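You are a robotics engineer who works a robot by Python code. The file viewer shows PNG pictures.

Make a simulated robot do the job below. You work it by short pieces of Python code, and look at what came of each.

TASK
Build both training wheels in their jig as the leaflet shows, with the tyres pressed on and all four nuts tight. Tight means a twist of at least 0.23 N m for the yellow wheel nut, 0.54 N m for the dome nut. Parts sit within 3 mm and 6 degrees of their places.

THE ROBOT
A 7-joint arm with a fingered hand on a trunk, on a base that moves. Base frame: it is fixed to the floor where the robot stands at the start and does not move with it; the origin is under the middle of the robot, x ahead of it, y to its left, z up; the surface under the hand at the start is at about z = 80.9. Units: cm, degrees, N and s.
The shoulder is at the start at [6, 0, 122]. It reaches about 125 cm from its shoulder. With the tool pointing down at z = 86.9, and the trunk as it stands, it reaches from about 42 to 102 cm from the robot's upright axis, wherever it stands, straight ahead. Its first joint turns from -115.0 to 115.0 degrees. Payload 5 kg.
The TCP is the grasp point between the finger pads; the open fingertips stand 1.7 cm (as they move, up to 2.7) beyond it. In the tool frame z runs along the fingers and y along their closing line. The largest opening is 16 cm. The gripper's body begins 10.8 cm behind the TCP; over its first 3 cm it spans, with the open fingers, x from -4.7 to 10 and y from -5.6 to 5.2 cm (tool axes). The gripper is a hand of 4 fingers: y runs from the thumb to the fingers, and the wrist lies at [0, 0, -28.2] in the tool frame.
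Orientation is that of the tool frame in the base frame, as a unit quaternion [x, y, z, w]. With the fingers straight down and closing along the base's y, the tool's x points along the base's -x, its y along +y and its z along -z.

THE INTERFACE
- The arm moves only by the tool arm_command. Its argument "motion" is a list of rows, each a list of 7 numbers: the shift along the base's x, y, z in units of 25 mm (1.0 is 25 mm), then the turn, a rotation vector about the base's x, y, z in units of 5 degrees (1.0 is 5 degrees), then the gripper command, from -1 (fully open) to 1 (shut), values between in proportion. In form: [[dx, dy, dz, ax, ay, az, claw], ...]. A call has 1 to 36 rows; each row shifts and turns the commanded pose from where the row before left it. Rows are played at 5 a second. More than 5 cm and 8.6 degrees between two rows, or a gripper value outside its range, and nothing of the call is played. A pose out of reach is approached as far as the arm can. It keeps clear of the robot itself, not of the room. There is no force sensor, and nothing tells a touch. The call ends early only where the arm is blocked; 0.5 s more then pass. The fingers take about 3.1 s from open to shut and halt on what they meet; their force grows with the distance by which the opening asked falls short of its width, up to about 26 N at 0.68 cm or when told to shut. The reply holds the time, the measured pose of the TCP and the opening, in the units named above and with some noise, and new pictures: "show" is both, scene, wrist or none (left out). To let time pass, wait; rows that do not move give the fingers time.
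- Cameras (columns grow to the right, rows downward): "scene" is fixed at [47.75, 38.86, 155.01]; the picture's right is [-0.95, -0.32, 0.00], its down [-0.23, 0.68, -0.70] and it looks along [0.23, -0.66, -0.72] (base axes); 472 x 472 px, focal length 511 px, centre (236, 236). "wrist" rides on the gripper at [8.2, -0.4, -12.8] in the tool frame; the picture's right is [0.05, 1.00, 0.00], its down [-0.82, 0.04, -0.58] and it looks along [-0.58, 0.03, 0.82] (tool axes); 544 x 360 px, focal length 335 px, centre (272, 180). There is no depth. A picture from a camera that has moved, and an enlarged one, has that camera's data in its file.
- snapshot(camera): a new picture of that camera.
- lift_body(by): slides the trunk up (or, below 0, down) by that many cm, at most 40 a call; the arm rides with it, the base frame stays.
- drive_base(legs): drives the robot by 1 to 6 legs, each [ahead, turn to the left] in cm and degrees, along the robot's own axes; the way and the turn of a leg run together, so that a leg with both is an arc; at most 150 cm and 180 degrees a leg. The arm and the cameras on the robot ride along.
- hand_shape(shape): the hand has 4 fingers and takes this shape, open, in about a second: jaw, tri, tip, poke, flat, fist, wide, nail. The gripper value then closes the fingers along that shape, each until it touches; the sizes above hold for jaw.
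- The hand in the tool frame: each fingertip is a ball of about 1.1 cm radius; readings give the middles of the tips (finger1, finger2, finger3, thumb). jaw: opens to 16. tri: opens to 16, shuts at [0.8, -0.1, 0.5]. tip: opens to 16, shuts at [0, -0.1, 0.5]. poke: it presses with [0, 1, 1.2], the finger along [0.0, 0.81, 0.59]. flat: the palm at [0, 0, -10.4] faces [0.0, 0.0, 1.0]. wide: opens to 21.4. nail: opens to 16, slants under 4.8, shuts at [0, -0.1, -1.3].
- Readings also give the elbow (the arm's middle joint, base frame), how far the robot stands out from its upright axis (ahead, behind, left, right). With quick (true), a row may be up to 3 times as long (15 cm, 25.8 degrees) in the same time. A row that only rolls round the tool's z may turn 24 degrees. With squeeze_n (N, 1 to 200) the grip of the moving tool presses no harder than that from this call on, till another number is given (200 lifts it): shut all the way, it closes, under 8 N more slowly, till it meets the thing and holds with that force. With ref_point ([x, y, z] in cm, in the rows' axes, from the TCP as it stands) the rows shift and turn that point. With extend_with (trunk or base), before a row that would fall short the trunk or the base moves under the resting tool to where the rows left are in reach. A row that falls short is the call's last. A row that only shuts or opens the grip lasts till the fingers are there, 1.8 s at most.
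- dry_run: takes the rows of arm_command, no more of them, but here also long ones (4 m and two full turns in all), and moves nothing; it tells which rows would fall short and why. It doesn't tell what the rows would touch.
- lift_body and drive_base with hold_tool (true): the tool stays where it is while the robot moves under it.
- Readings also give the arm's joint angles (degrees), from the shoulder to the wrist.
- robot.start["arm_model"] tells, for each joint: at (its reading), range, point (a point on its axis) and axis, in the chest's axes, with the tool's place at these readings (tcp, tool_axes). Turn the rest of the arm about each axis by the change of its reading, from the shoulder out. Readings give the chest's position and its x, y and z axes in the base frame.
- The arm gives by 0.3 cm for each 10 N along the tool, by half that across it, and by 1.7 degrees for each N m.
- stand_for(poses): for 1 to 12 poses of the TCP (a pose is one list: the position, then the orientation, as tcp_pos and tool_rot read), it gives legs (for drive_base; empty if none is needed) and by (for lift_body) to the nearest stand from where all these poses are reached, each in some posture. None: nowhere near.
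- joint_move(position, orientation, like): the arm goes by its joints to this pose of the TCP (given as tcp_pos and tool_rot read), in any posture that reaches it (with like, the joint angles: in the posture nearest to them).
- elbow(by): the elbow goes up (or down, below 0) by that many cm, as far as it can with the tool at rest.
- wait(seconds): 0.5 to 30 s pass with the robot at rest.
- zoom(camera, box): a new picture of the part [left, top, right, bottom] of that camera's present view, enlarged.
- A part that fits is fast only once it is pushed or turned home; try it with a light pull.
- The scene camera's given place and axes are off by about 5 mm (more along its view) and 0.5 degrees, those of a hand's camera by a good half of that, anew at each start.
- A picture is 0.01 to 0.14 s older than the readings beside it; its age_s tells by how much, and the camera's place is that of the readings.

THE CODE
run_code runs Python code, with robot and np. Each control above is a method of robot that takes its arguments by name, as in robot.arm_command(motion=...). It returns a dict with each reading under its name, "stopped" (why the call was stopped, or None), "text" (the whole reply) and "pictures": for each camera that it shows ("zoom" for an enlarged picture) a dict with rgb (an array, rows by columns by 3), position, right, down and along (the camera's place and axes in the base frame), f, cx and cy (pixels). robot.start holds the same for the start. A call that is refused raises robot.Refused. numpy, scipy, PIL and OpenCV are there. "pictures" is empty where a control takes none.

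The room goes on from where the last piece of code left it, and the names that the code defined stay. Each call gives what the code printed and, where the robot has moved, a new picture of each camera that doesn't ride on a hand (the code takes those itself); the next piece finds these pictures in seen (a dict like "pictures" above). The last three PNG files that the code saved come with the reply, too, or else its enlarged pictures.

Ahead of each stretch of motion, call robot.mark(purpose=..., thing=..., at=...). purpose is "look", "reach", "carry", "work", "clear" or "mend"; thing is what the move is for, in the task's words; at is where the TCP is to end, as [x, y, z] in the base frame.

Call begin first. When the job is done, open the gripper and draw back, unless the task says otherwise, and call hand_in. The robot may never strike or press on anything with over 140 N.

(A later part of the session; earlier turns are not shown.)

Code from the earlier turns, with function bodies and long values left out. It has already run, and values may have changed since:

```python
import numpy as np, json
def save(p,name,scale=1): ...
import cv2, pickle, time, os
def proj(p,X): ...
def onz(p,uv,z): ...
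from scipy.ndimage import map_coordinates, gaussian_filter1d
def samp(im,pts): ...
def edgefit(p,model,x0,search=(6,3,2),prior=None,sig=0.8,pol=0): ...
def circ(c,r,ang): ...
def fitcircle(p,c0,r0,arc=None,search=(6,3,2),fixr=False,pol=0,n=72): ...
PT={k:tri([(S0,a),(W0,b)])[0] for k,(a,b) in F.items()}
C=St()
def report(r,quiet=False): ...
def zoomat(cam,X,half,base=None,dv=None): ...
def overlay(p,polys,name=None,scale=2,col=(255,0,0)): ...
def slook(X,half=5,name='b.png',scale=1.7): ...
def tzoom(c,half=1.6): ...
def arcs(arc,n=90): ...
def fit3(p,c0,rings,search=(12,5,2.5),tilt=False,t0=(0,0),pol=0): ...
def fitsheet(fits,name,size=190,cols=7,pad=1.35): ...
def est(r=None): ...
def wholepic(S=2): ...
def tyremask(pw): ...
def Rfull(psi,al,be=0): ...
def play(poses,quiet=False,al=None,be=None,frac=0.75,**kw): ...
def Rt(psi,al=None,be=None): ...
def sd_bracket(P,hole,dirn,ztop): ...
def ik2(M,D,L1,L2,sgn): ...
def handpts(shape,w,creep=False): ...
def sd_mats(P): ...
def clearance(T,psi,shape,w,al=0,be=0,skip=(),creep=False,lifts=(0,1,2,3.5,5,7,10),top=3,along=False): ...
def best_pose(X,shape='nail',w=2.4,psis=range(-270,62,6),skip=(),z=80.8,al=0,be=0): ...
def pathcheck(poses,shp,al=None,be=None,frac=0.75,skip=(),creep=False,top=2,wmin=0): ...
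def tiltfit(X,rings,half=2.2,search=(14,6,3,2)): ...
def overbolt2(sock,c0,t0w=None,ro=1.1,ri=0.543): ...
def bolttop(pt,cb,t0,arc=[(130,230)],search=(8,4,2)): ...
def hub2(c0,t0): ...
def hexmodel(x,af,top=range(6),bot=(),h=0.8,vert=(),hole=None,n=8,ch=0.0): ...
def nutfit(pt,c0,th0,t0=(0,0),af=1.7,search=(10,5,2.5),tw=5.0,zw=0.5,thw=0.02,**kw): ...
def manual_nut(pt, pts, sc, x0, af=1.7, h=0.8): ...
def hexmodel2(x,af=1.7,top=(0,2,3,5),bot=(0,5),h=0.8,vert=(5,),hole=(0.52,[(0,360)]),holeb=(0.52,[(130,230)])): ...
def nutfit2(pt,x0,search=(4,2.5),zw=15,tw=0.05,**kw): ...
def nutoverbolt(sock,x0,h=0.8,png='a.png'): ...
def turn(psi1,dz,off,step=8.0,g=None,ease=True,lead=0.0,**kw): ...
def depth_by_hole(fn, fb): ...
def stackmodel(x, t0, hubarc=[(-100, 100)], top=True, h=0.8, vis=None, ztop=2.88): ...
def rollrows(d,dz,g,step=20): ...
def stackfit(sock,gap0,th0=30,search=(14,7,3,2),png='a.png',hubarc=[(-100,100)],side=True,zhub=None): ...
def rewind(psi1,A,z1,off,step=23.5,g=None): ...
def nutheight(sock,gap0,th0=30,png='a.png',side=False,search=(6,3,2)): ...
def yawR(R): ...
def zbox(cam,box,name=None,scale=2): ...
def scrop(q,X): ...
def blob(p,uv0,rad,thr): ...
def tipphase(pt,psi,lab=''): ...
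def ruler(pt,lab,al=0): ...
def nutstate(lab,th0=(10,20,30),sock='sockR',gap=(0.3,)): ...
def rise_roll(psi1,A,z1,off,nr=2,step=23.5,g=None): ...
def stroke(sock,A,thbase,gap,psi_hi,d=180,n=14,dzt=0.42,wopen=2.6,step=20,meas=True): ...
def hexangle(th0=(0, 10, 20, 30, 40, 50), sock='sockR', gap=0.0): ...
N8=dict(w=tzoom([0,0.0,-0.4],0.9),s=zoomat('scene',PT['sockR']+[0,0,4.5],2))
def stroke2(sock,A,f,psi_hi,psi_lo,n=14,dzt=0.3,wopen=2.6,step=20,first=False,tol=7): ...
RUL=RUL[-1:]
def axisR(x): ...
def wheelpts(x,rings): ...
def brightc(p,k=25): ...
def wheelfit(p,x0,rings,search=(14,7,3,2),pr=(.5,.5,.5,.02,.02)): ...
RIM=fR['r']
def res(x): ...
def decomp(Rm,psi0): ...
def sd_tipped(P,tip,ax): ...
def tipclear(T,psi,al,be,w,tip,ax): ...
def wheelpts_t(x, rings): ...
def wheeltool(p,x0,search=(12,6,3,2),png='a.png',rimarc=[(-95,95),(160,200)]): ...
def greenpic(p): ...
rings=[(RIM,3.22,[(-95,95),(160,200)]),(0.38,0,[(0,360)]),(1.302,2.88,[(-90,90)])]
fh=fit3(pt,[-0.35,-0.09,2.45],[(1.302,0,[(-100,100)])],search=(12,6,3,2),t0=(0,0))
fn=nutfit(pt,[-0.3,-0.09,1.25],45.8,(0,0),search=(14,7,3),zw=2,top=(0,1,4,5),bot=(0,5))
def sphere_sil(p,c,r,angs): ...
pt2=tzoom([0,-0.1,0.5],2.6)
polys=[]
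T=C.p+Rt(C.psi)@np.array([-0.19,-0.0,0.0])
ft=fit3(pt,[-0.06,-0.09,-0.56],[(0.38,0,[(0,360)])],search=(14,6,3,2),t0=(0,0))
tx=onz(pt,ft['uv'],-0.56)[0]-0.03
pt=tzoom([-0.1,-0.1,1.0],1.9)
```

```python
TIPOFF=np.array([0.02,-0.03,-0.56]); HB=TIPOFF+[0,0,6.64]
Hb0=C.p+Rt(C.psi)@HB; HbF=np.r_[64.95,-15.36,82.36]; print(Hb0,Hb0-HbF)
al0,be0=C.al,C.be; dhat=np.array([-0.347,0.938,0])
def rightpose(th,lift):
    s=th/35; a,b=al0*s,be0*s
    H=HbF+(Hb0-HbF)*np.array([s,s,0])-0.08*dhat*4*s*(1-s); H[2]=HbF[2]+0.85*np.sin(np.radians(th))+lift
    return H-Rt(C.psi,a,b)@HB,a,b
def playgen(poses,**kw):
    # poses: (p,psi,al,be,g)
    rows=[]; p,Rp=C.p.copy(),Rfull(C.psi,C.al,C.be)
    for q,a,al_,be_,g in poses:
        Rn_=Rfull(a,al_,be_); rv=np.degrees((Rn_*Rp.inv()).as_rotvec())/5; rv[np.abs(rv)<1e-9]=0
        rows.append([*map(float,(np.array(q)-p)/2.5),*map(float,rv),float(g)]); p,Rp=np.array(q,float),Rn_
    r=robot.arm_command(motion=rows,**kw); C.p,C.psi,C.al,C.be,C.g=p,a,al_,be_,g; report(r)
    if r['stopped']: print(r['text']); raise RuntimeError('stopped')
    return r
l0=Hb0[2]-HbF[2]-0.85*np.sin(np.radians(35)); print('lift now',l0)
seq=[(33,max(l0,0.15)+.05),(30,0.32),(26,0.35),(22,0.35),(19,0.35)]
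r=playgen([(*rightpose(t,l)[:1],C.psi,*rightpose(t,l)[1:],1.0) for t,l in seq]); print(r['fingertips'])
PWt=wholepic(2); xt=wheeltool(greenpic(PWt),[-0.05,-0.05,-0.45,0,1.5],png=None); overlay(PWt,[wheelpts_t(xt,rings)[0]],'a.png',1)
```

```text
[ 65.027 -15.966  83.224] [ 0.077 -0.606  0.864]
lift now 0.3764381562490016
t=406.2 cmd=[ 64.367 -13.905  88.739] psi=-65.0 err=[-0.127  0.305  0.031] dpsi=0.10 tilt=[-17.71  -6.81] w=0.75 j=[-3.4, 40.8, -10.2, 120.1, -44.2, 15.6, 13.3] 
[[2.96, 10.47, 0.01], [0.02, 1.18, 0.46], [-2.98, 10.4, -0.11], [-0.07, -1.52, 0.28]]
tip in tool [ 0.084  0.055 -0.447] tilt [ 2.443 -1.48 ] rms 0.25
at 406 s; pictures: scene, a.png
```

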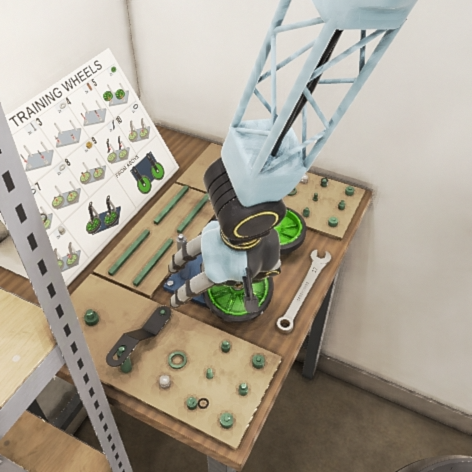

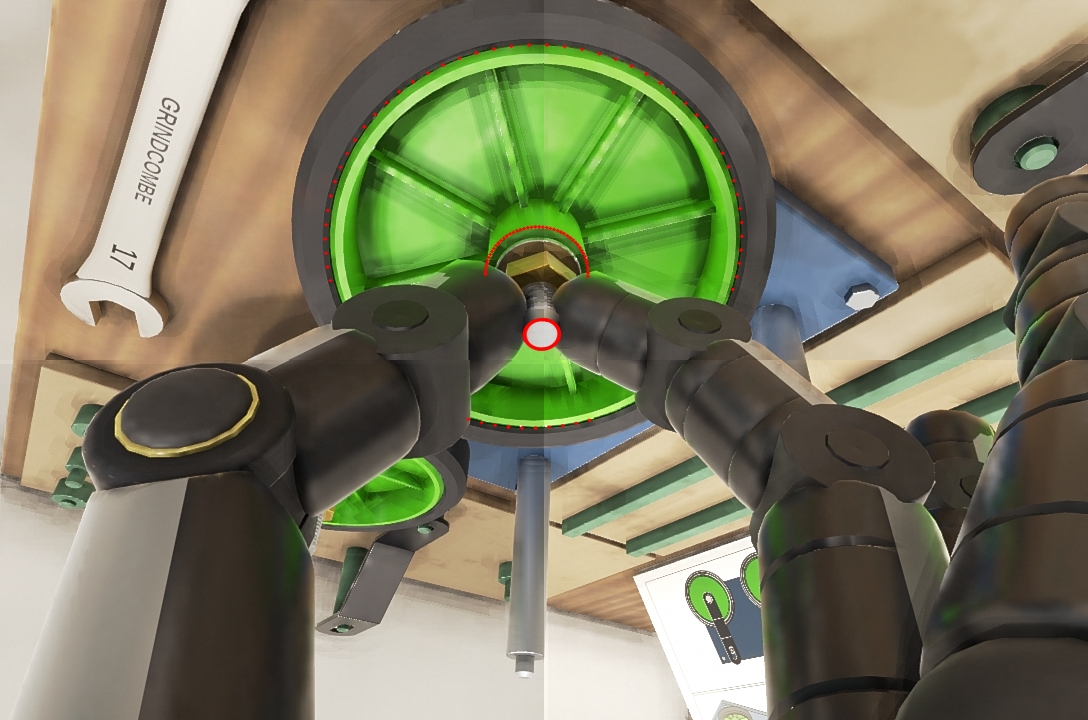

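```python
def headpos(xt):
    ax=axisR(xt[3:5])[:,2]; h=xt[:3]+[0.09,0,0]+6.64*ax; tpe=est(); Rm=Rt(C.psi)
    print('head rel. socket floor',tpe+Rm@h-(PT['sockL']-[0,0,0.66]),'axis',-(Rm@ax)); return h
HB=headpos(xt)
seq=[(15,0.35),(11,0.35),(7,0.33)]
def rightpose2(th,lift):
    s=th/35; a,b=al0*s-2.0*min(1,(19-th)/12),be0*s
    H=HbF+(Hb0-HbF)*np.array([s,s,0])-0.08*dhat*4*s*(1-s); H[2]=HbF[2]+0.85*np.sin(np.radians(th))+lift
    return (H-Rt(C.psi,a,b)@HB,C.psi,a,b,1.0)
print(C.p,[rightpose2(t,l)[0] for t,l in [(19,.35)]+seq])
```

```text
reading [-0.127  0.305  0.031] cam [-0.153  0.428  0.018] fk [-0.099  0.33   0.002]
head rel. socket floor [-0.215 -0.105  0.536] axis [-0.085  0.346  0.934]
[ 64.367 -13.905  88.739] [array([ 64.528, -13.775,  88.827]), array([ 64.598, -14.122,  88.902]), array([ 64.666, -14.47 ,  88.946]), array([ 64.734, -14.816,  88.937])]
at 406 s; pictures: none, as the robot has not moved
```

```python
PIN=np.array([0.145,0.01,0.55]); P0=C.p+Rt(C.psi)@PIN; PF=np.array([64.95,-15.42,82.36+5.64+0.3]); print(P0,PF)
a0,b0=C.al,C.be; a1,b1=-2.0,1.0; poses=[]
for t in (0.2,0.42,0.64,0.84,1.0):
    th=21*(1-t); Pq=P0+(PF-P0)*t; Pq[2]=82.36+5.64*np.cos(np.radians(th))+0.85*np.sin(np.radians(th))+0.3
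    a,b=a0+(a1-a0)*t,b0+(b1-b0)*t; poses.append((Pq-Rt(C.psi,a,b)@PIN,C.psi,a,b,1.0)); print(Pq)
print(clearance(poses[-1][0],C.psi,'tip',1,a1,b1,lifts=(0,),creep=True,skip=('wheelL',),top=1))
r=playgen(poses); print(r['fingertips'])
PWt=wholepic(2); xt=wheeltool(greenpic(PWt),xt,png=None); overlay(PWt,[wheelpts_t(xt,rings)[0]],'a.png',1)
HB=headpos(xt)
q=zoomat('scene',PT['sockL']+[0,0,2.7],7.5); overlay(q,[circ(np.r_[PT['sockL'][:2]+[0,0.19],85.8],RIM,arcs([(0,360)]))],'b.png',2)
```

```text
[ 64.38  -13.945  88.172] [ 64.95 -15.42  88.3 ]
[ 64.494 -14.24   88.305]
[ 64.619 -14.565  88.352]
[ 64.745 -14.889  88.363]
[ 64.859 -15.184  88.34 ]
[ 64.95 -15.42  88.3 ]
[(0.93, 'posts', 'creep')]
t=407.8 cmd=[ 64.989 -15.572  88.847] psi=-65.0 err=[-0.039  0.292  0.413] dpsi=0.32 tilt=[ 1.63 -1.71] w=0.77 j=[28.1, 42.4, 15.7, 112.7, -19.4, 26.2, -24.3] 
[[2.98, 9.53, 0.54], [0.01, 1.1, 0.51], [-3.02, 9.51, 0.55], [-0.03, -1.38, 0.25]]
tip in tool [ 0.137  0.123 -0.507] tilt [ 5.886 -4.683] rms 0.13
reading [-0.039  0.292  0.413] cam [0.004 0.359 0.328] fk [-0.057  0.362  0.317]
head rel. socket floor [-0.213 -0.135  0.723] axis [0.034 0.087 0.996]
at 408 s; pictures: scene, a.png, b.png
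```

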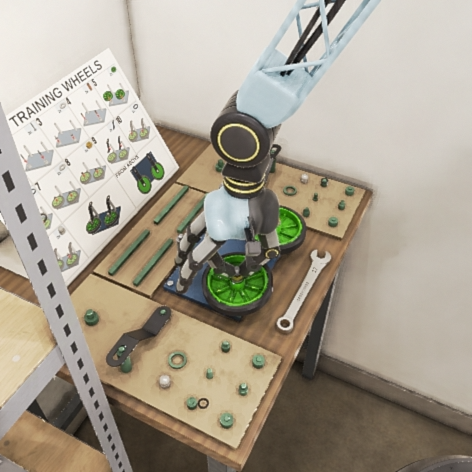

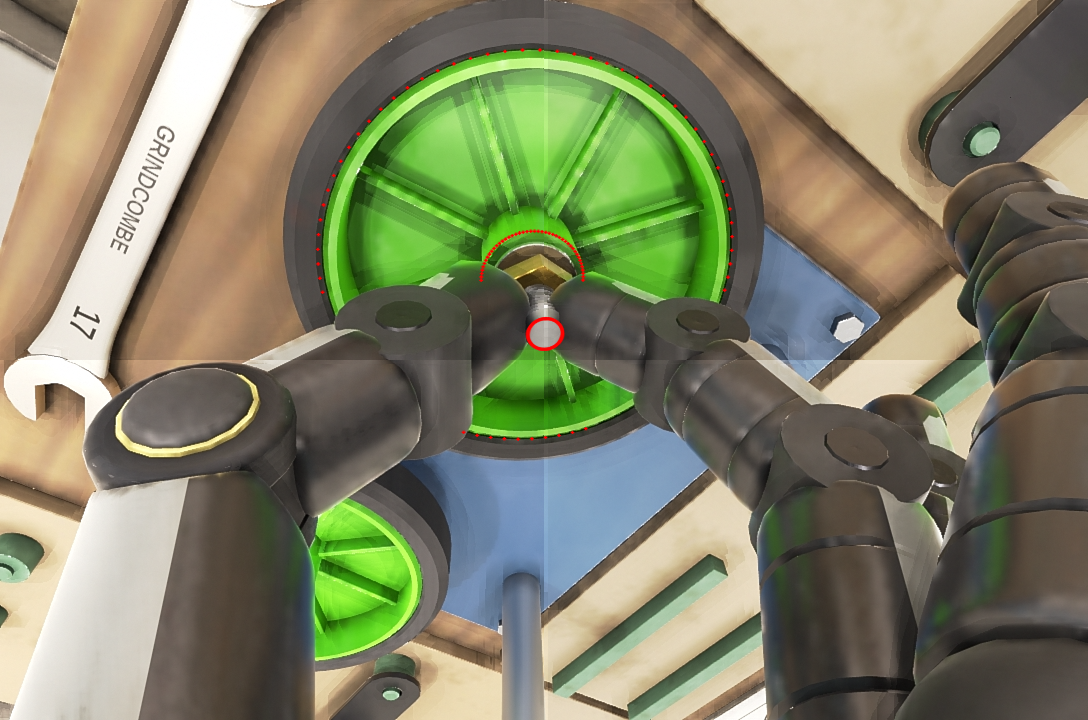

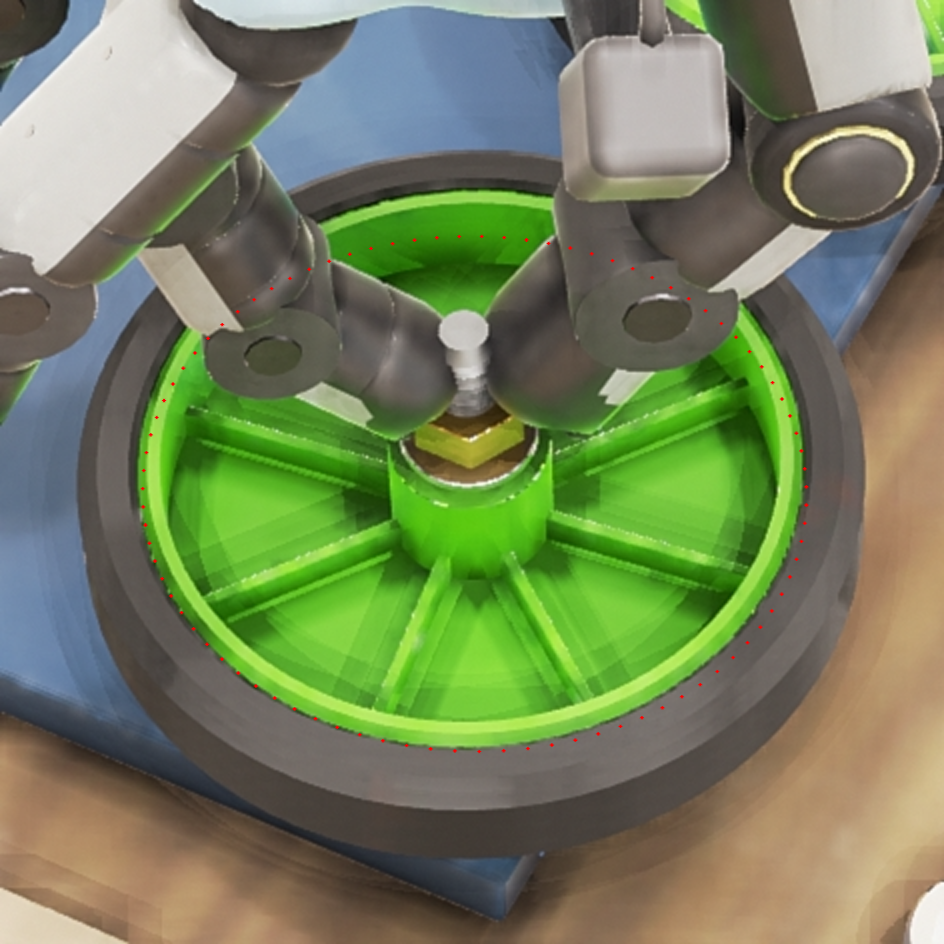

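```python
def imphase(im,uv=None,lab=''):
    g=im[...,2].astype(np.float32)
    if uv is None:
        m=cv2.blur(im.min(2).astype(float),(31,31)); uv=np.array(np.unravel_index(m.argmax(),m.shape)[::-1],float)
    u=np.array(uv).astype(int); ref=np.median(im[u[1]-6:u[1]+6,u[0]-6:u[0]+6].reshape(-1,3),0)
    mask=(np.abs(im.astype(float)-ref).max(2)<16).astype(np.uint8); mask=cv2.morphologyEx(mask,cv2.MORPH_OPEN,np.ones((7,7)))
    lab_=cv2.connectedComponents(mask)[1]; mm=(lab_==lab_[u[1],u[0]]).astype(np.uint8)
    cnt=max(cv2.findContours(mm,cv2.RETR_EXTERNAL,cv2.CHAIN_APPROX_NONE)[0],key=len); (cx,cy),(a,b),an=cv2.fitEllipse(cnt)
    Rm=np.array([[np.cos(np.radians(an)),-np.sin(np.radians(an))],[np.sin(np.radians(an)),np.cos(np.radians(an))]]); A=Rm@np.diag([a/2,b/2])@Rm.T
    ang=np.radians(np.arange(360.)); rs=np.linspace(.92,1.08,49)
    P=np.stack([np.sin(ang)[:,None]*rs,-np.cos(ang)[:,None]*rs],-1)@A.T+[cx+.5,cy+.5]
    v=np.linalg.norm(samp(im,P)-ref,axis=-1); lo=v[:,:6].mean(1,keepdims=True); hi=v[:,-6:].mean(1,keepdims=True)
    w=np.clip((hi-lo)[:,0]/60,0,1); rr=np.clip((hi-v)/(hi-lo+1e-6),0,1).sum(1)*0.16/48; rr=(rr-gaussian_filter1d(rr,9,mode='wrap'))*w
    F=(rr*np.exp(-20j*ang)).sum()/w.sum()*2; ph=(-np.degrees(np.angle(F))/20)%18
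    print(lab,'phase (tool, toward +y)',round(ph,1),'amp',round(abs(F),4),'ellipse',round(a),round(b)); return ph
imphase(RUL[0],(150,635),'seated L4')
imphase(pt2['rgb'],(272,235),'tipped')
imphase(pt['rgb'],(281,255),'gripped')
pn=tzoom([0.1,0.1,-0.3],0.9); imphase(pn['rgb'],proj(pn,xt[:3])[0],'now'); save(pn,'a.png',2)
imphase(N8['w']['rgb'],None,'check R N8 (11.6 by tipphase)')
```

```text
seated L4 phase (tool, toward +y) 9.7 amp 0.0125 ellipse 182 271
tipped phase (tool, toward +y) 1.4 amp 0.0028 ellipse 43 54
gripped phase (tool, toward +y) 14.0 amp 0.0039 ellipse 62 76
now phase (tool, toward +y) 3.2 amp 0.0067 ellipse 90 144
check R N8 (11.6 by tipphase) phase (tool, toward +y) 14.5 amp 0.0047 ellipse 88 109
at 408 s; pictures: a.png
```

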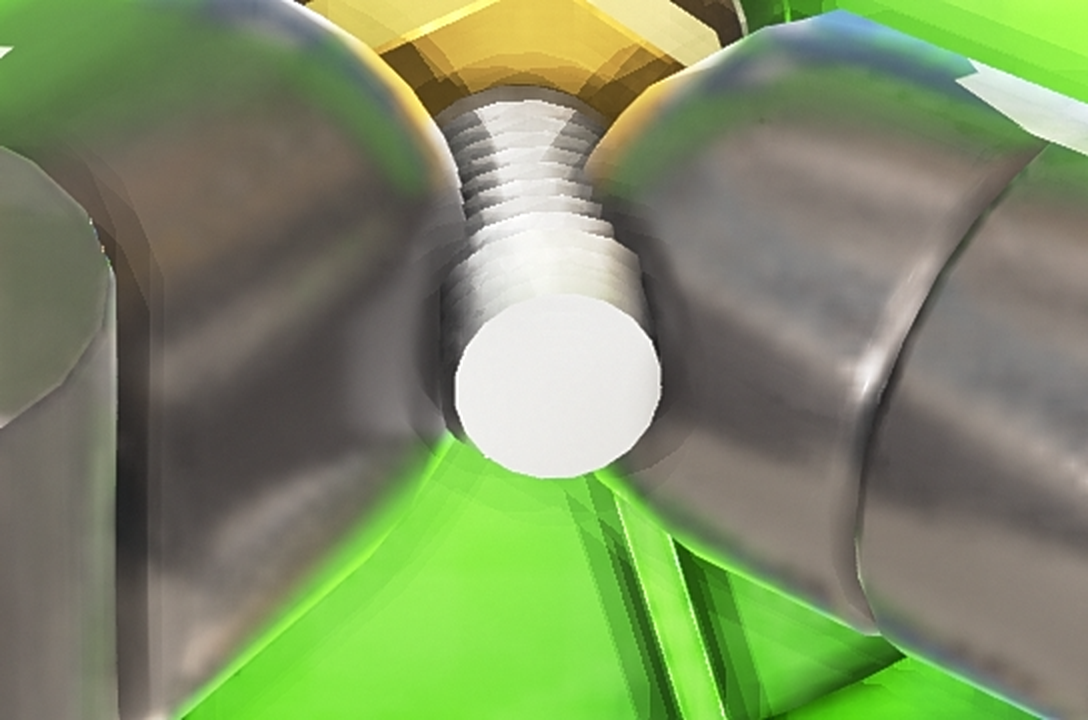

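```python
def imphase2(im,el,lab=''):
    x=np.array(el,float); ang=np.radians(np.arange(360.)); rs=np.linspace(.9,1.1,61); u=x[:2].astype(int)
    for it in range(3):
        A=np.array([[x[2],x[4]],[x[4],x[3]]]); P=np.stack([np.sin(ang)[:,None]*rs,-np.cos(ang)[:,None]*rs],-1)@A.T+x[:2]
        v=samp(im,P); gr=np.linalg.norm(gaussian_filter1d(v,2.0,axis=1,order=1),axis=2); j=gr.argmax(1); w=gr.max(1); w=np.clip(w/np.percentile(w,60),0,1)**2
        k=np.clip(j[:,None]+np.arange(-4,5),0,60); gg=np.take_along_axis(gr,k,1)**2; rr=(rs[k]*gg).sum(1)/gg.sum(1)
        B=np.stack([np.ones(360),np.sin(ang),np.cos(ang),np.sin(2*ang),np.cos(2*ang)],1); w=w*(np.abs(rr-np.median(rr))<0.05)
        co=np.linalg.lstsq(B*w[:,None],rr*w,rcond=None)[0]; res=rr-B@co
        x[0]+=co[1]*x[2]; x[1]-=co[2]*x[3]; x[4]-=co[3]*x[2]; x[2]*=co[0]-co[4]; x[3]*=co[0]+co[4]
    w=w*(np.abs(res)<0.015); F=(res*w*np.exp(-20j*ang)).sum()/w.sum()*2; ph=(-np.degrees(np.angle(F))/20)%18
    print(lab,'phase',round(ph,1),'amp',round(abs(F),4),x.round(1)); return ph
imphase2(RUL[0],(150,634,100,80,0),'seated L4')
imphase2(pt2['rgb'],(273,235.5,27.5,22.5,0),'tipped')
imphase2(pt['rgb'],(281.5,254.5,39,32,0),'gripped')
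imphase2(pn['rgb'],(279,193,51.5,46,0),'now')
print('L4 nut th 32.5; tipped 45.8')
fn=nutfit(tzoom([0,0,1.3],1.5),[0,-0.05,1.2],30,xt[3:5],search=(20,10,4,2),zw=10,top=(0,5),bot=(0,5),vert=(5,))
fitsheet([('n',fn)],'a.png',600,pad=1.8)
```

```text
seated L4 phase 2.0 amp 0.0055 [150.1 633.7 100.1  80.7   0.6]
tipped phase 1.2 amp 0.0034 [272.9 235.6  27.7  22.8   0.1]
gripped phase 14.0 amp 0.0044 [281.3 254.8  38.9  31.9  -0.1]
now phase 8.2 amp 0.0046 [279.  193.   51.6  46.3  -1.3]
L4 nut th 32.5; tipped 45.8
nut [-0.138 -0.014  1.217 34.017  5.868 -4.726] rms 0.08
at 408 s; pictures: a.png
```

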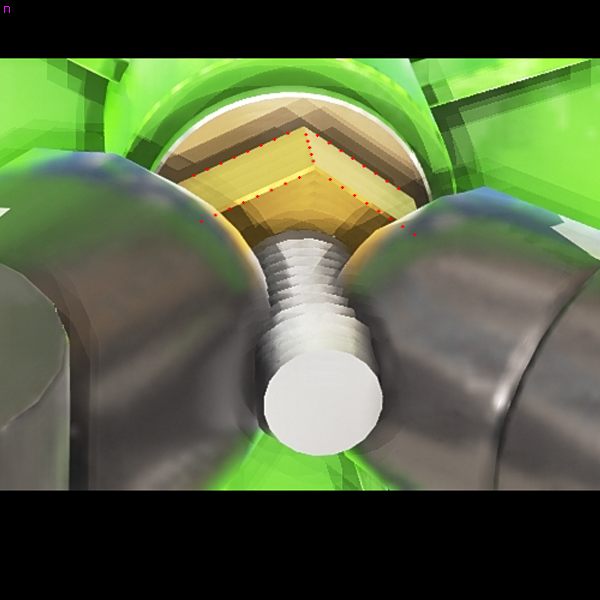

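```python
def scenewheel(sock,ztip,tip0=None,t0=(0,0),dr=None,png=None,rimarc=[(0,360)],tipz=6.0):
    ps_=zoomat('scene',PT[sock]+[0,0,3.3],2); gp=greenpic(ps_)
    c0=np.r_[PT[sock][:2] if tip0 is None else tip0,ztip]
    ft=fitcircle(ps_,c0,0.38,search=(8,4,2),fixr=True); tip=ft['c']
    def mdl(x):
        d=x[2] if dr is None else dr
        return wheelpts(np.r_[tip,x[0],x[1]],[(RIM,d,rimarc)])
    def mdl2(x): # rim free in place and tilt, height tied to the tip
        return wheelpts(np.r_[x[0],x[1],ztip-(dr or 3.35),x[2],x[3]],[(RIM,0,rimarc)])
    ax0=axisR(t0)[:,2]; x0=np.r_[(tip-ax0*3.35)[:2],t0]
    x,rms,e=edgefit(gp,mdl2,x0,(14,7,3,2)); ax=axisR(x[2:])[:,2]; rc=np.r_[x[:2],ztip-(dr or 3.35)]
    ax2=(tip-rc)/np.linalg.norm(tip-rc)
    print(sock,'tip',tip-np.r_[PT[sock][:2],0],'rim centre',rc[:2]-PT[sock][:2],'wheel axis',ax,'tip-rim axis',ax2,'rms',round(ft['rms'],2),round(rms,2))
    if png: overlay(ps_,[mdl2(x)[0],circ(tip,.38,arcs([(0,360)]))],png,2)
    return tip,rc,ax,ax2
sR=scenewheel('sockR',88.94,dr=3.33,png='a.png')
sL=scenewheel('sockL',89.6,tip0=PT['sockL'][:2]+[0.2,0.45],t0=(-5,2),dr=3.33,png='b.png',rimarc=[(-115,-85),(-15,185)])
```

```text
sockR tip [-0.301 -0.076 88.94 ] rim centre [-0.011 -0.011] wheel axis [0.005 0.012 1.   ] tip-rim axis [-0.087 -0.02   0.996] rms 0.53 0.06
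sockL tip [ 0.185  0.306 89.6  ] rim centre [0.117 0.196] wheel axis [-0.009  0.094  0.996] tip-rim axis [0.02  0.033 0.999] rms 0.43 0.23
at 408 s; pictures: a.png, b.png
```

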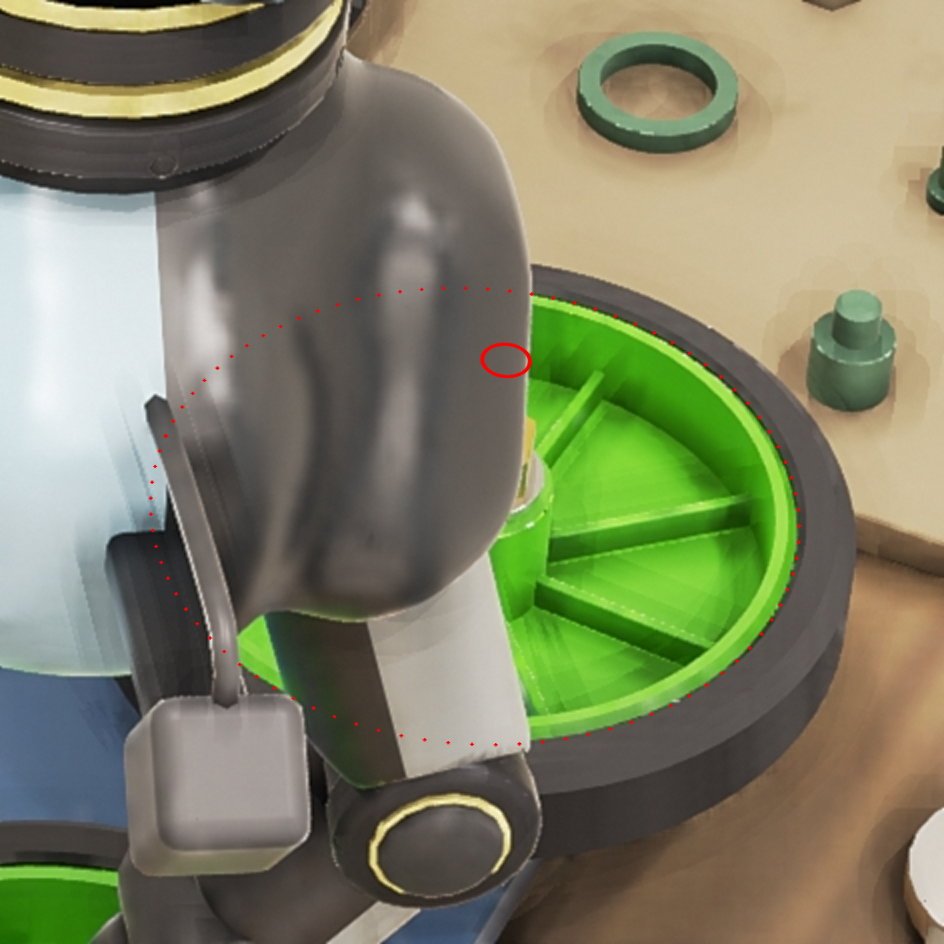

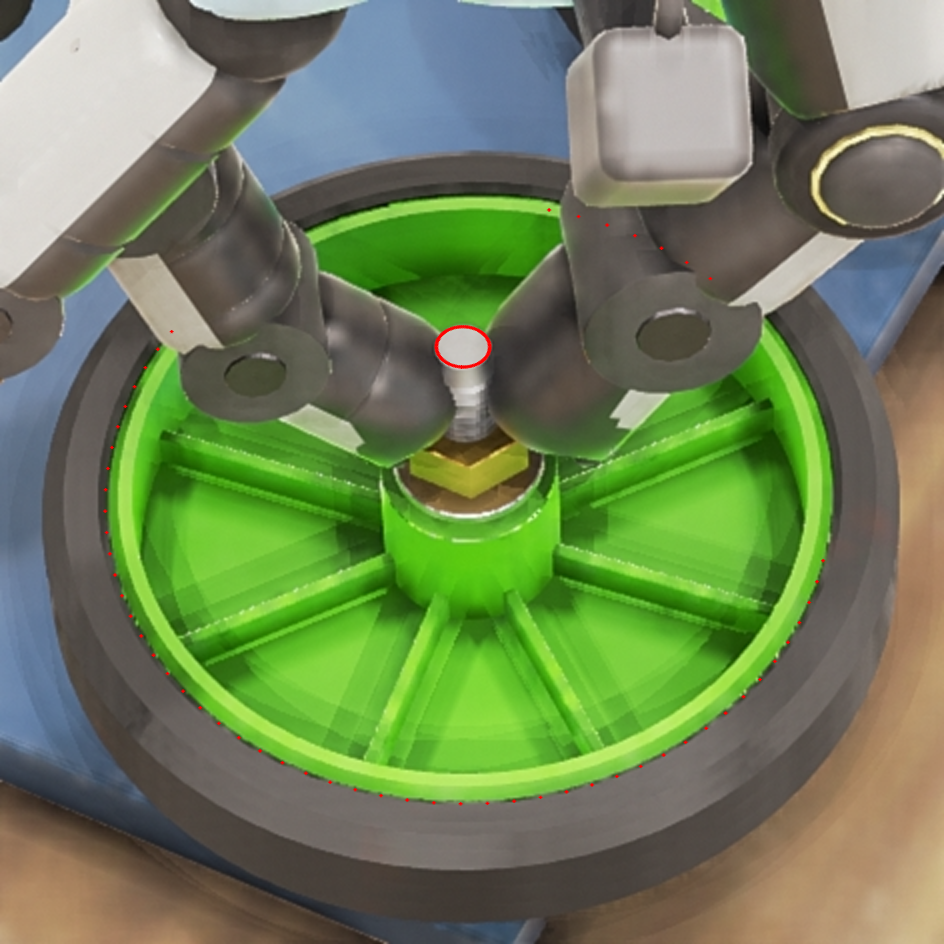

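```python
def scenewheel(sock,ztip,tip0=None,t0=(0,0),dr=3.33,png=None,rimarc=[(0,360)]):
    ps_=zoomat('scene',PT[sock]+[0,0,3.3],2); im=ps_['rgb'].astype(float); gp=dict(ps_); gm=np.clip(im[...,1]-im[...,2],0,255); gp['rgb']=np.stack([gm]*3,-1).astype(np.uint8)
    c0=np.r_[PT[sock][:2] if tip0 is None else tip0,ztip]
    ft=fitcircle(ps_,c0,0.38,search=(8,4,2),fixr=True); tip=ft['c']
    m=lambda x: wheelpts(np.r_[x[0],x[1],ztip-dr,x[2],x[3]],[(RIM,0,rimarc)])
    ax0=axisR(t0)[:,2]; x0=np.r_[(tip-ax0*dr)[:2],t0]
    x,rms,e=edgefit(gp,m,x0,(8,4,3,2)); ax=axisR(x[2:])[:,2]; rc=np.r_[x[:2],ztip-dr]; ax2=(tip-rc)/np.linalg.norm(tip-rc)
    print(sock,'tip',tip-np.r_[PT[sock][:2],0],'rim centre',rc[:2]-PT[sock][:2],'wheel axis',ax,'tip-rim axis',ax2,'rms',round(ft['rms'],2),round(rms,2))
    print('  head by wheel axis',(rc-ax*3.3)[:2]-PT[sock][:2],'by tip-rim',(rc-ax2*3.3)[:2]-PT[sock][:2])
    if png: overlay(ps_,[m(x)[0],circ(tip,.38,arcs([(0,360)]))],png,2)
    return tip,rc,ax,ax2
sL=scenewheel('sockL',89.6,tip0=PT['sockL'][:2]+[0.2,0.35],t0=(-5,2),png='b.png',rimarc=[(-82,-48),(-5,220)])
```

```text
sockL tip [ 0.185  0.305 89.6  ] rim centre [0.111 0.1  ] wheel axis [0.005 0.113 0.994] tip-rim axis [0.022 0.062 0.998] rms 0.44 0.01
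  head by wheel axis [ 0.095 -0.273] by tip-rim [ 0.038 -0.104]
at 408 s; pictures: b.png
```

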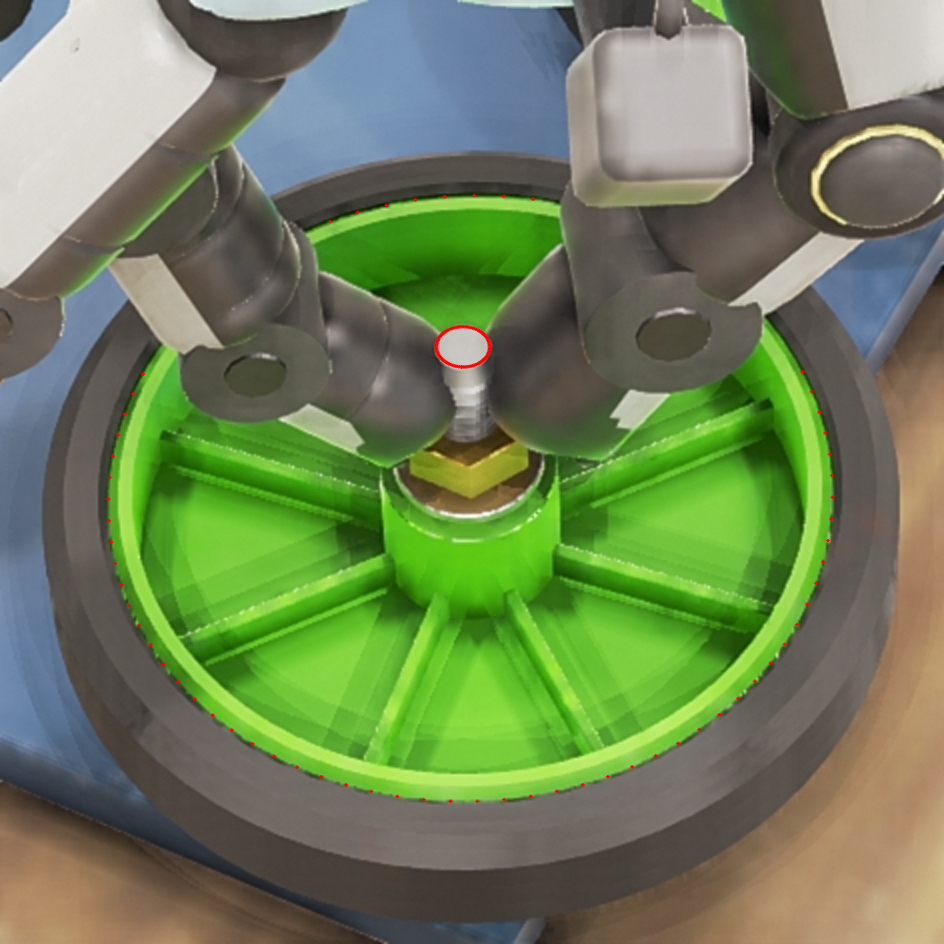

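```python
axT_=axisR([5.1,-5.0])[:,2]; TIPT=np.array([0.2,0.12,-0.5]); HB=TIPT+6.64*axT_
H0=C.p+Rt(C.psi)@HB; print(H0,HB)
H1=H0+[-0.05,0.12,0.45]
a0,b0,p0_=C.al,C.be,C.psi; poses=[]
for t,tp_ in ((0.3,0),(0.7,0.08),(1,0.22),(1,0.37),(1,0.52),(1,0.67),(1,0.82),(1,0.94),(1,1)):
    a,b,ps_=a0+(-5.1-a0)*t,b0+(5.0-b0)*t,p0_+51*tp_; H=H0+(H1-H0)*np.array([t,t,min(1,t*2.2)])
    poses.append((H-Rt(ps_,a,b)@HB,ps_,a,b,1.0))
r=playgen(poses); print(r['fingertips']); est()
PWt=wholepic(2); rings=[(RIM,3.38,[(-95,95),(160,200)]),(0.38,0,[(0,360)]),(1.302,2.88,[(-90,90)])]
def gbpic(p):
    im=p['rgb'].astype(float); q=dict(p); gm=np.clip(im[...,1]-im[...,2],0,255); wh=np.clip(im.min(2)-100,0,255); q['rgb']=np.stack([gm,gm,wh],-1).astype(np.uint8); return q
def wheeltool(p,x0,search=(12,6,3,2),rimarc=[(-95,95),(165,195)]):
    x0=np.array(x0,float); rg=[(RIM,3.38,rimarc),(0.38,0,[(0,360)])]
    x,rms,e=edgefit(gbpic(p),lambda x:wheelpts_t(x,rg),x0,search,prior=lambda x:(x-x0)*[.5,.5,.5,.02,.02])
    print('tip in tool',x[:3],'tilt',x[3:],'rms',round(rms,2)); overlay(p,[wheelpts_t(x,rings)[0]],'a.png',1); return x
xt=wheeltool(PWt,xt); HB=headpos(xt)
pn=tzoom([0.1,0.1,0.3],1.2); save(pn,'c.png',1.6)
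slook(PT['sockL']+[0,0,3.3],2,'b.png',2)
```

```text
[ 64.871 -15.927  82.74 ] [-0.378 -0.47   6.088]
t=409.9 cmd=[ 64.954 -15.917  89.306] psi=-14.0 err=[-0.184  0.127 -0.046] dpsi=0.19 tilt=[6.17 3.4 ] w=0.54 j=[42.0, 48.5, 32.4, 107.9, -31.4, 38.3, -67.8] 
[[2.98, 9.53, 0.54], [0.01, 1.1, 0.51], [-3.02, 9.51, 0.55], [-0.04, -1.29, 0.28]]
reading [-0.184  0.127 -0.046] cam [-0.129  0.3   -0.004] fk [-0.018  0.19  -0.064]
tip in tool [ 0.161  0.289 -0.332] tilt [10.014 -7.383] rms 0.08
reading [-0.184  0.127 -0.046] cam [-0.129  0.3   -0.004] fk [-0.018  0.19  -0.064]
head rel. socket floor [-0.123 -0.591  0.655] axis [-0.02   0.093  0.995]
at 410 s; pictures: scene, a.png, c.png, b.png
```

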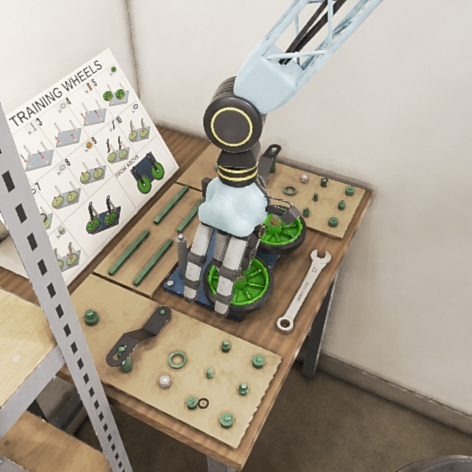

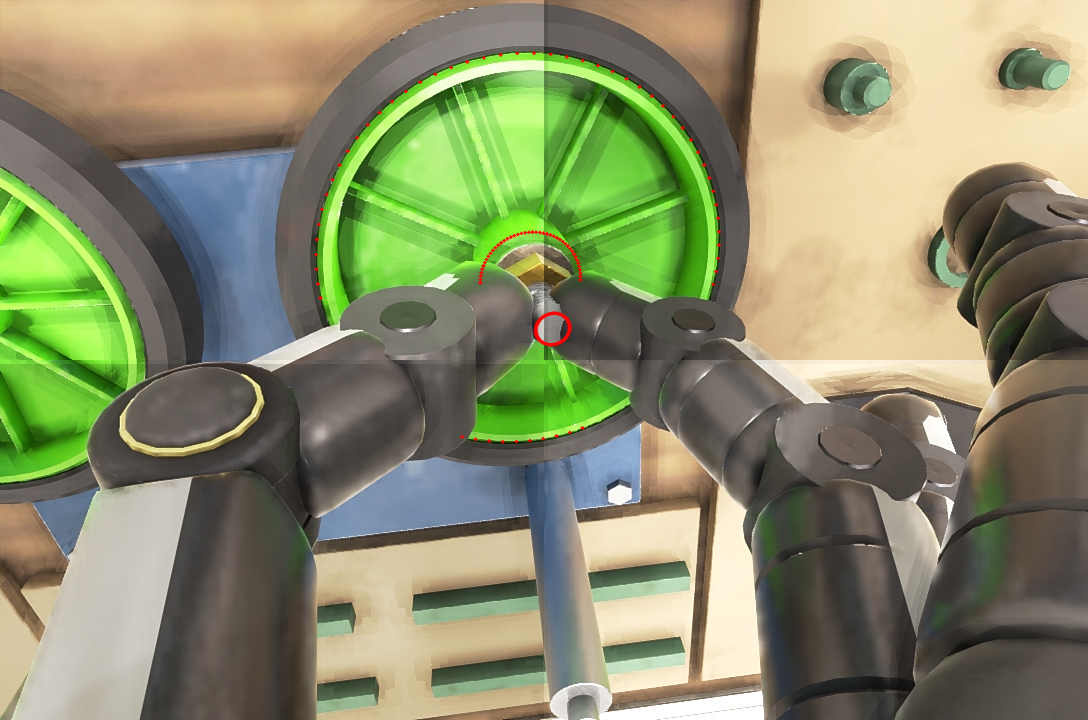

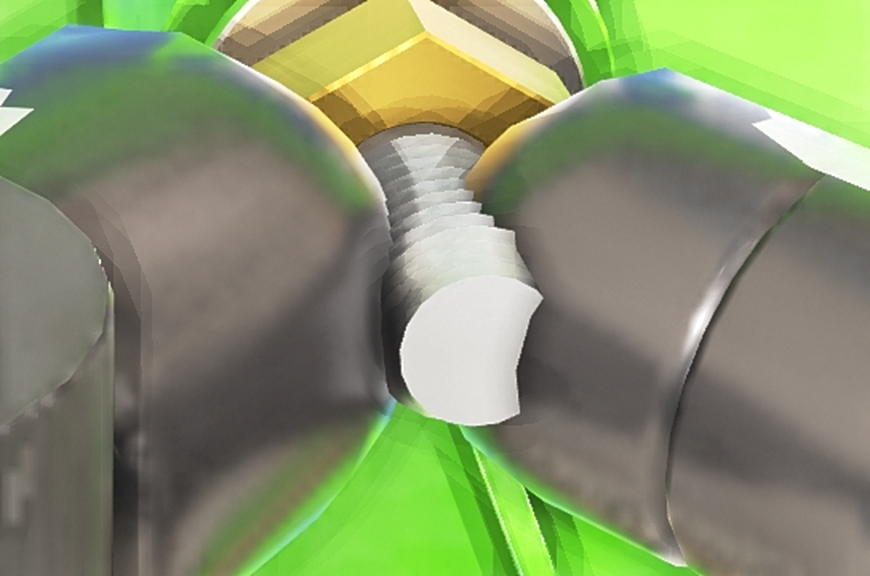

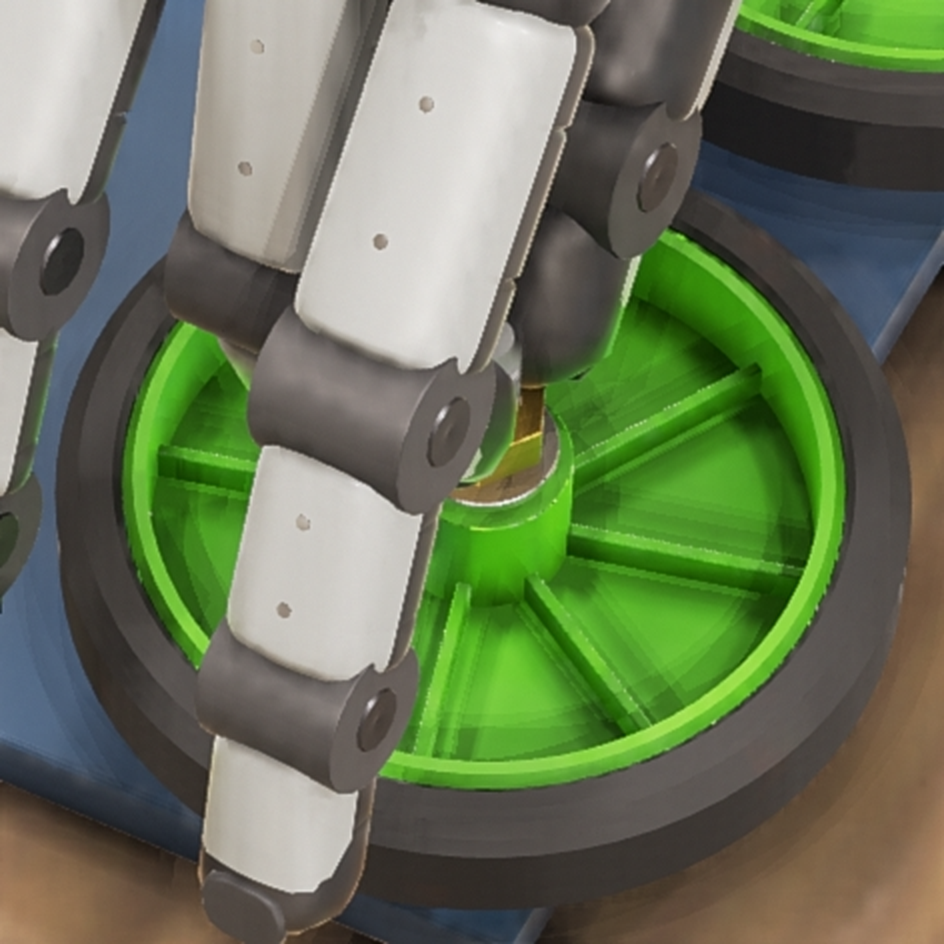

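```python
def scenerim(sock,zrim,c0,t0,rimarc,png='b.png'):
    ps_=zoomat('scene',PT[sock]+[0,0,3.3],2); im=ps_['rgb'].astype(float); gp=dict(ps_); gm=np.clip(im[...,1]-im[...,2],0,255); gp['rgb']=np.stack([gm]*3,-1).astype(np.uint8)
    m=lambda x: wheelpts(np.r_[x[0],x[1],zrim,x[2],x[3]],[(RIM,0,rimarc)])
    x,rms,e=edgefit(gp,m,np.r_[PT[sock][:2]+c0,t0],(14,8,4,2)); ax=axisR(x[2:])[:,2]; rc=np.r_[x[:2],zrim]
    print('rim centre',rc[:2]-PT[sock][:2],'axis',ax,'head',(rc-ax*3.27)[:2]-PT[sock][:2],'rms',round(rms,2))
    if png: overlay(ps_,[m(x)[0]],png,2)
    return rc,ax
rc,ax=scenerim('sockL',86.27,[0,-0.25],(-5,-1),[(-10,55),(95,250)])
pn2=tzoom([0,0,1.3],1.5); fn=nutfit(pn2,[-0.15,0,1.35],34,xt[3:5],search=(20,10,4,2),zw=10,tw=0.3,top=(0,5),bot=(0,5),vert=(5,))
fitsheet([('n',fn)],'a.png',600,pad=1.8)
```

```text
rim centre [-0.018 -0.177] axis [-0.041  0.099  0.994] head [ 0.115 -0.499] rms 0.01
nut [ -0.042   0.137   1.349  31.45   20.391 -14.343] rms 0.14
at 410 s; pictures: b.png, a.png
```

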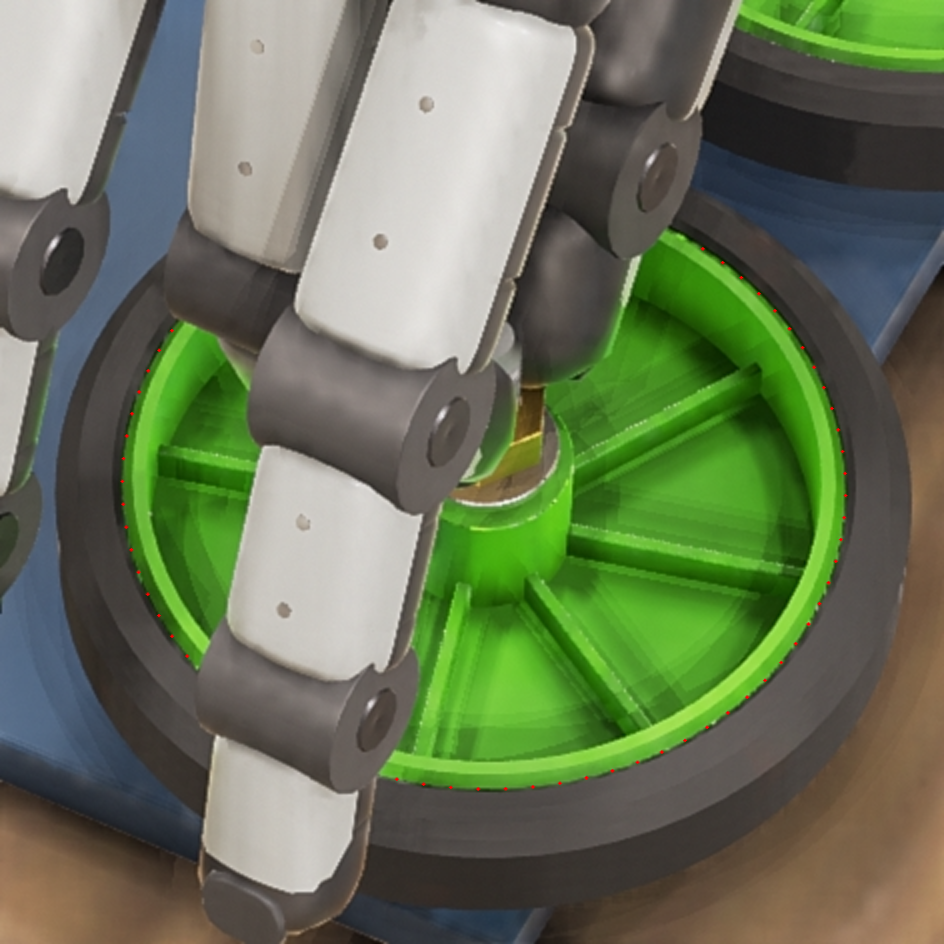

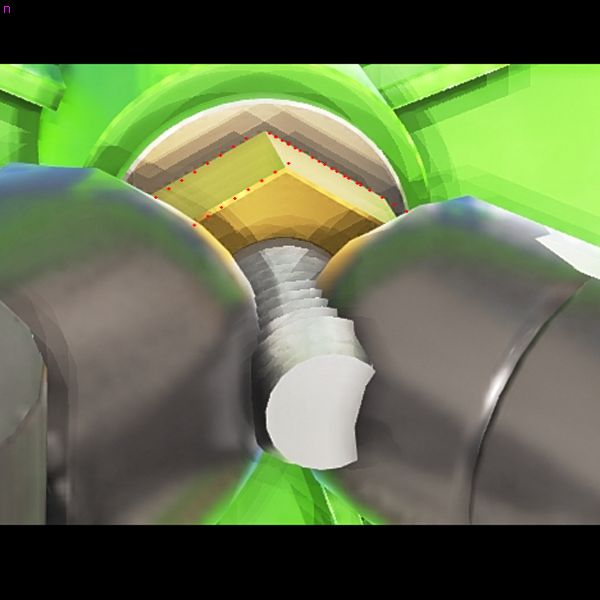

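```python
PIN=np.array([0.13,0.13,0.5]); P0=C.p+Rt(C.psi)@PIN; a0,b0=C.al,C.be; poses=[]
for t,dz in ((0.2,0.1),(0.5,0.12),(0.8,0.1),(1,0.05),(1,-0.1),(1,-0.3)):
    a,b=a0+(-10.5-a0)*t,b0+(8.0-b0)*t; poses.append((P0+[0.06*t,0.0,dz]-Rt(C.psi,a,b)@PIN,C.psi,a,b,1.0))
r=playgen(poses); print(r['fingertips'])
PWt=wholepic(2); xt=wheeltool(PWt,xt); HB=headpos(xt)
rc,ax=scenerim('sockL',86.1,[0,0],(0,0),[(-10,45),(95,250)])
pn=tzoom([0.1,0.1,0.3],1.2); save(pn,'c.png',1.2)
```

```text
t=411.6 cmd=[ 65.026 -15.965  88.978] psi=-14.0 err=[0.004 0.225 0.252] dpsi=0.24 tilt=[11.97  5.09] w=0.78 j=[46.4, 51.8, 36.3, 104.8, -27.5, 42.7, -73.4] 
[[2.95, 9.89, 0.21], [0.01, 1.1, 0.51], [-2.91, 9.88, 0.28], [-0.04, -1.29, 0.28]]
tip in tool [ 0.237  0.327 -0.362] tilt [12.572 -8.565] rms 0.05
reading [0.004 0.225 0.252] cam [0.035 0.163 0.211] fk [0.035 0.124 0.205]
head rel. socket floor [-0.09  -0.298  0.642] axis [-0.001  0.037  0.999]
rim centre [ 0.015 -0.207] axis [-0.021  0.049  0.999] head [ 0.083 -0.367] rms 0.23
at 412 s; pictures: scene, a.png, b.png, c.png
```

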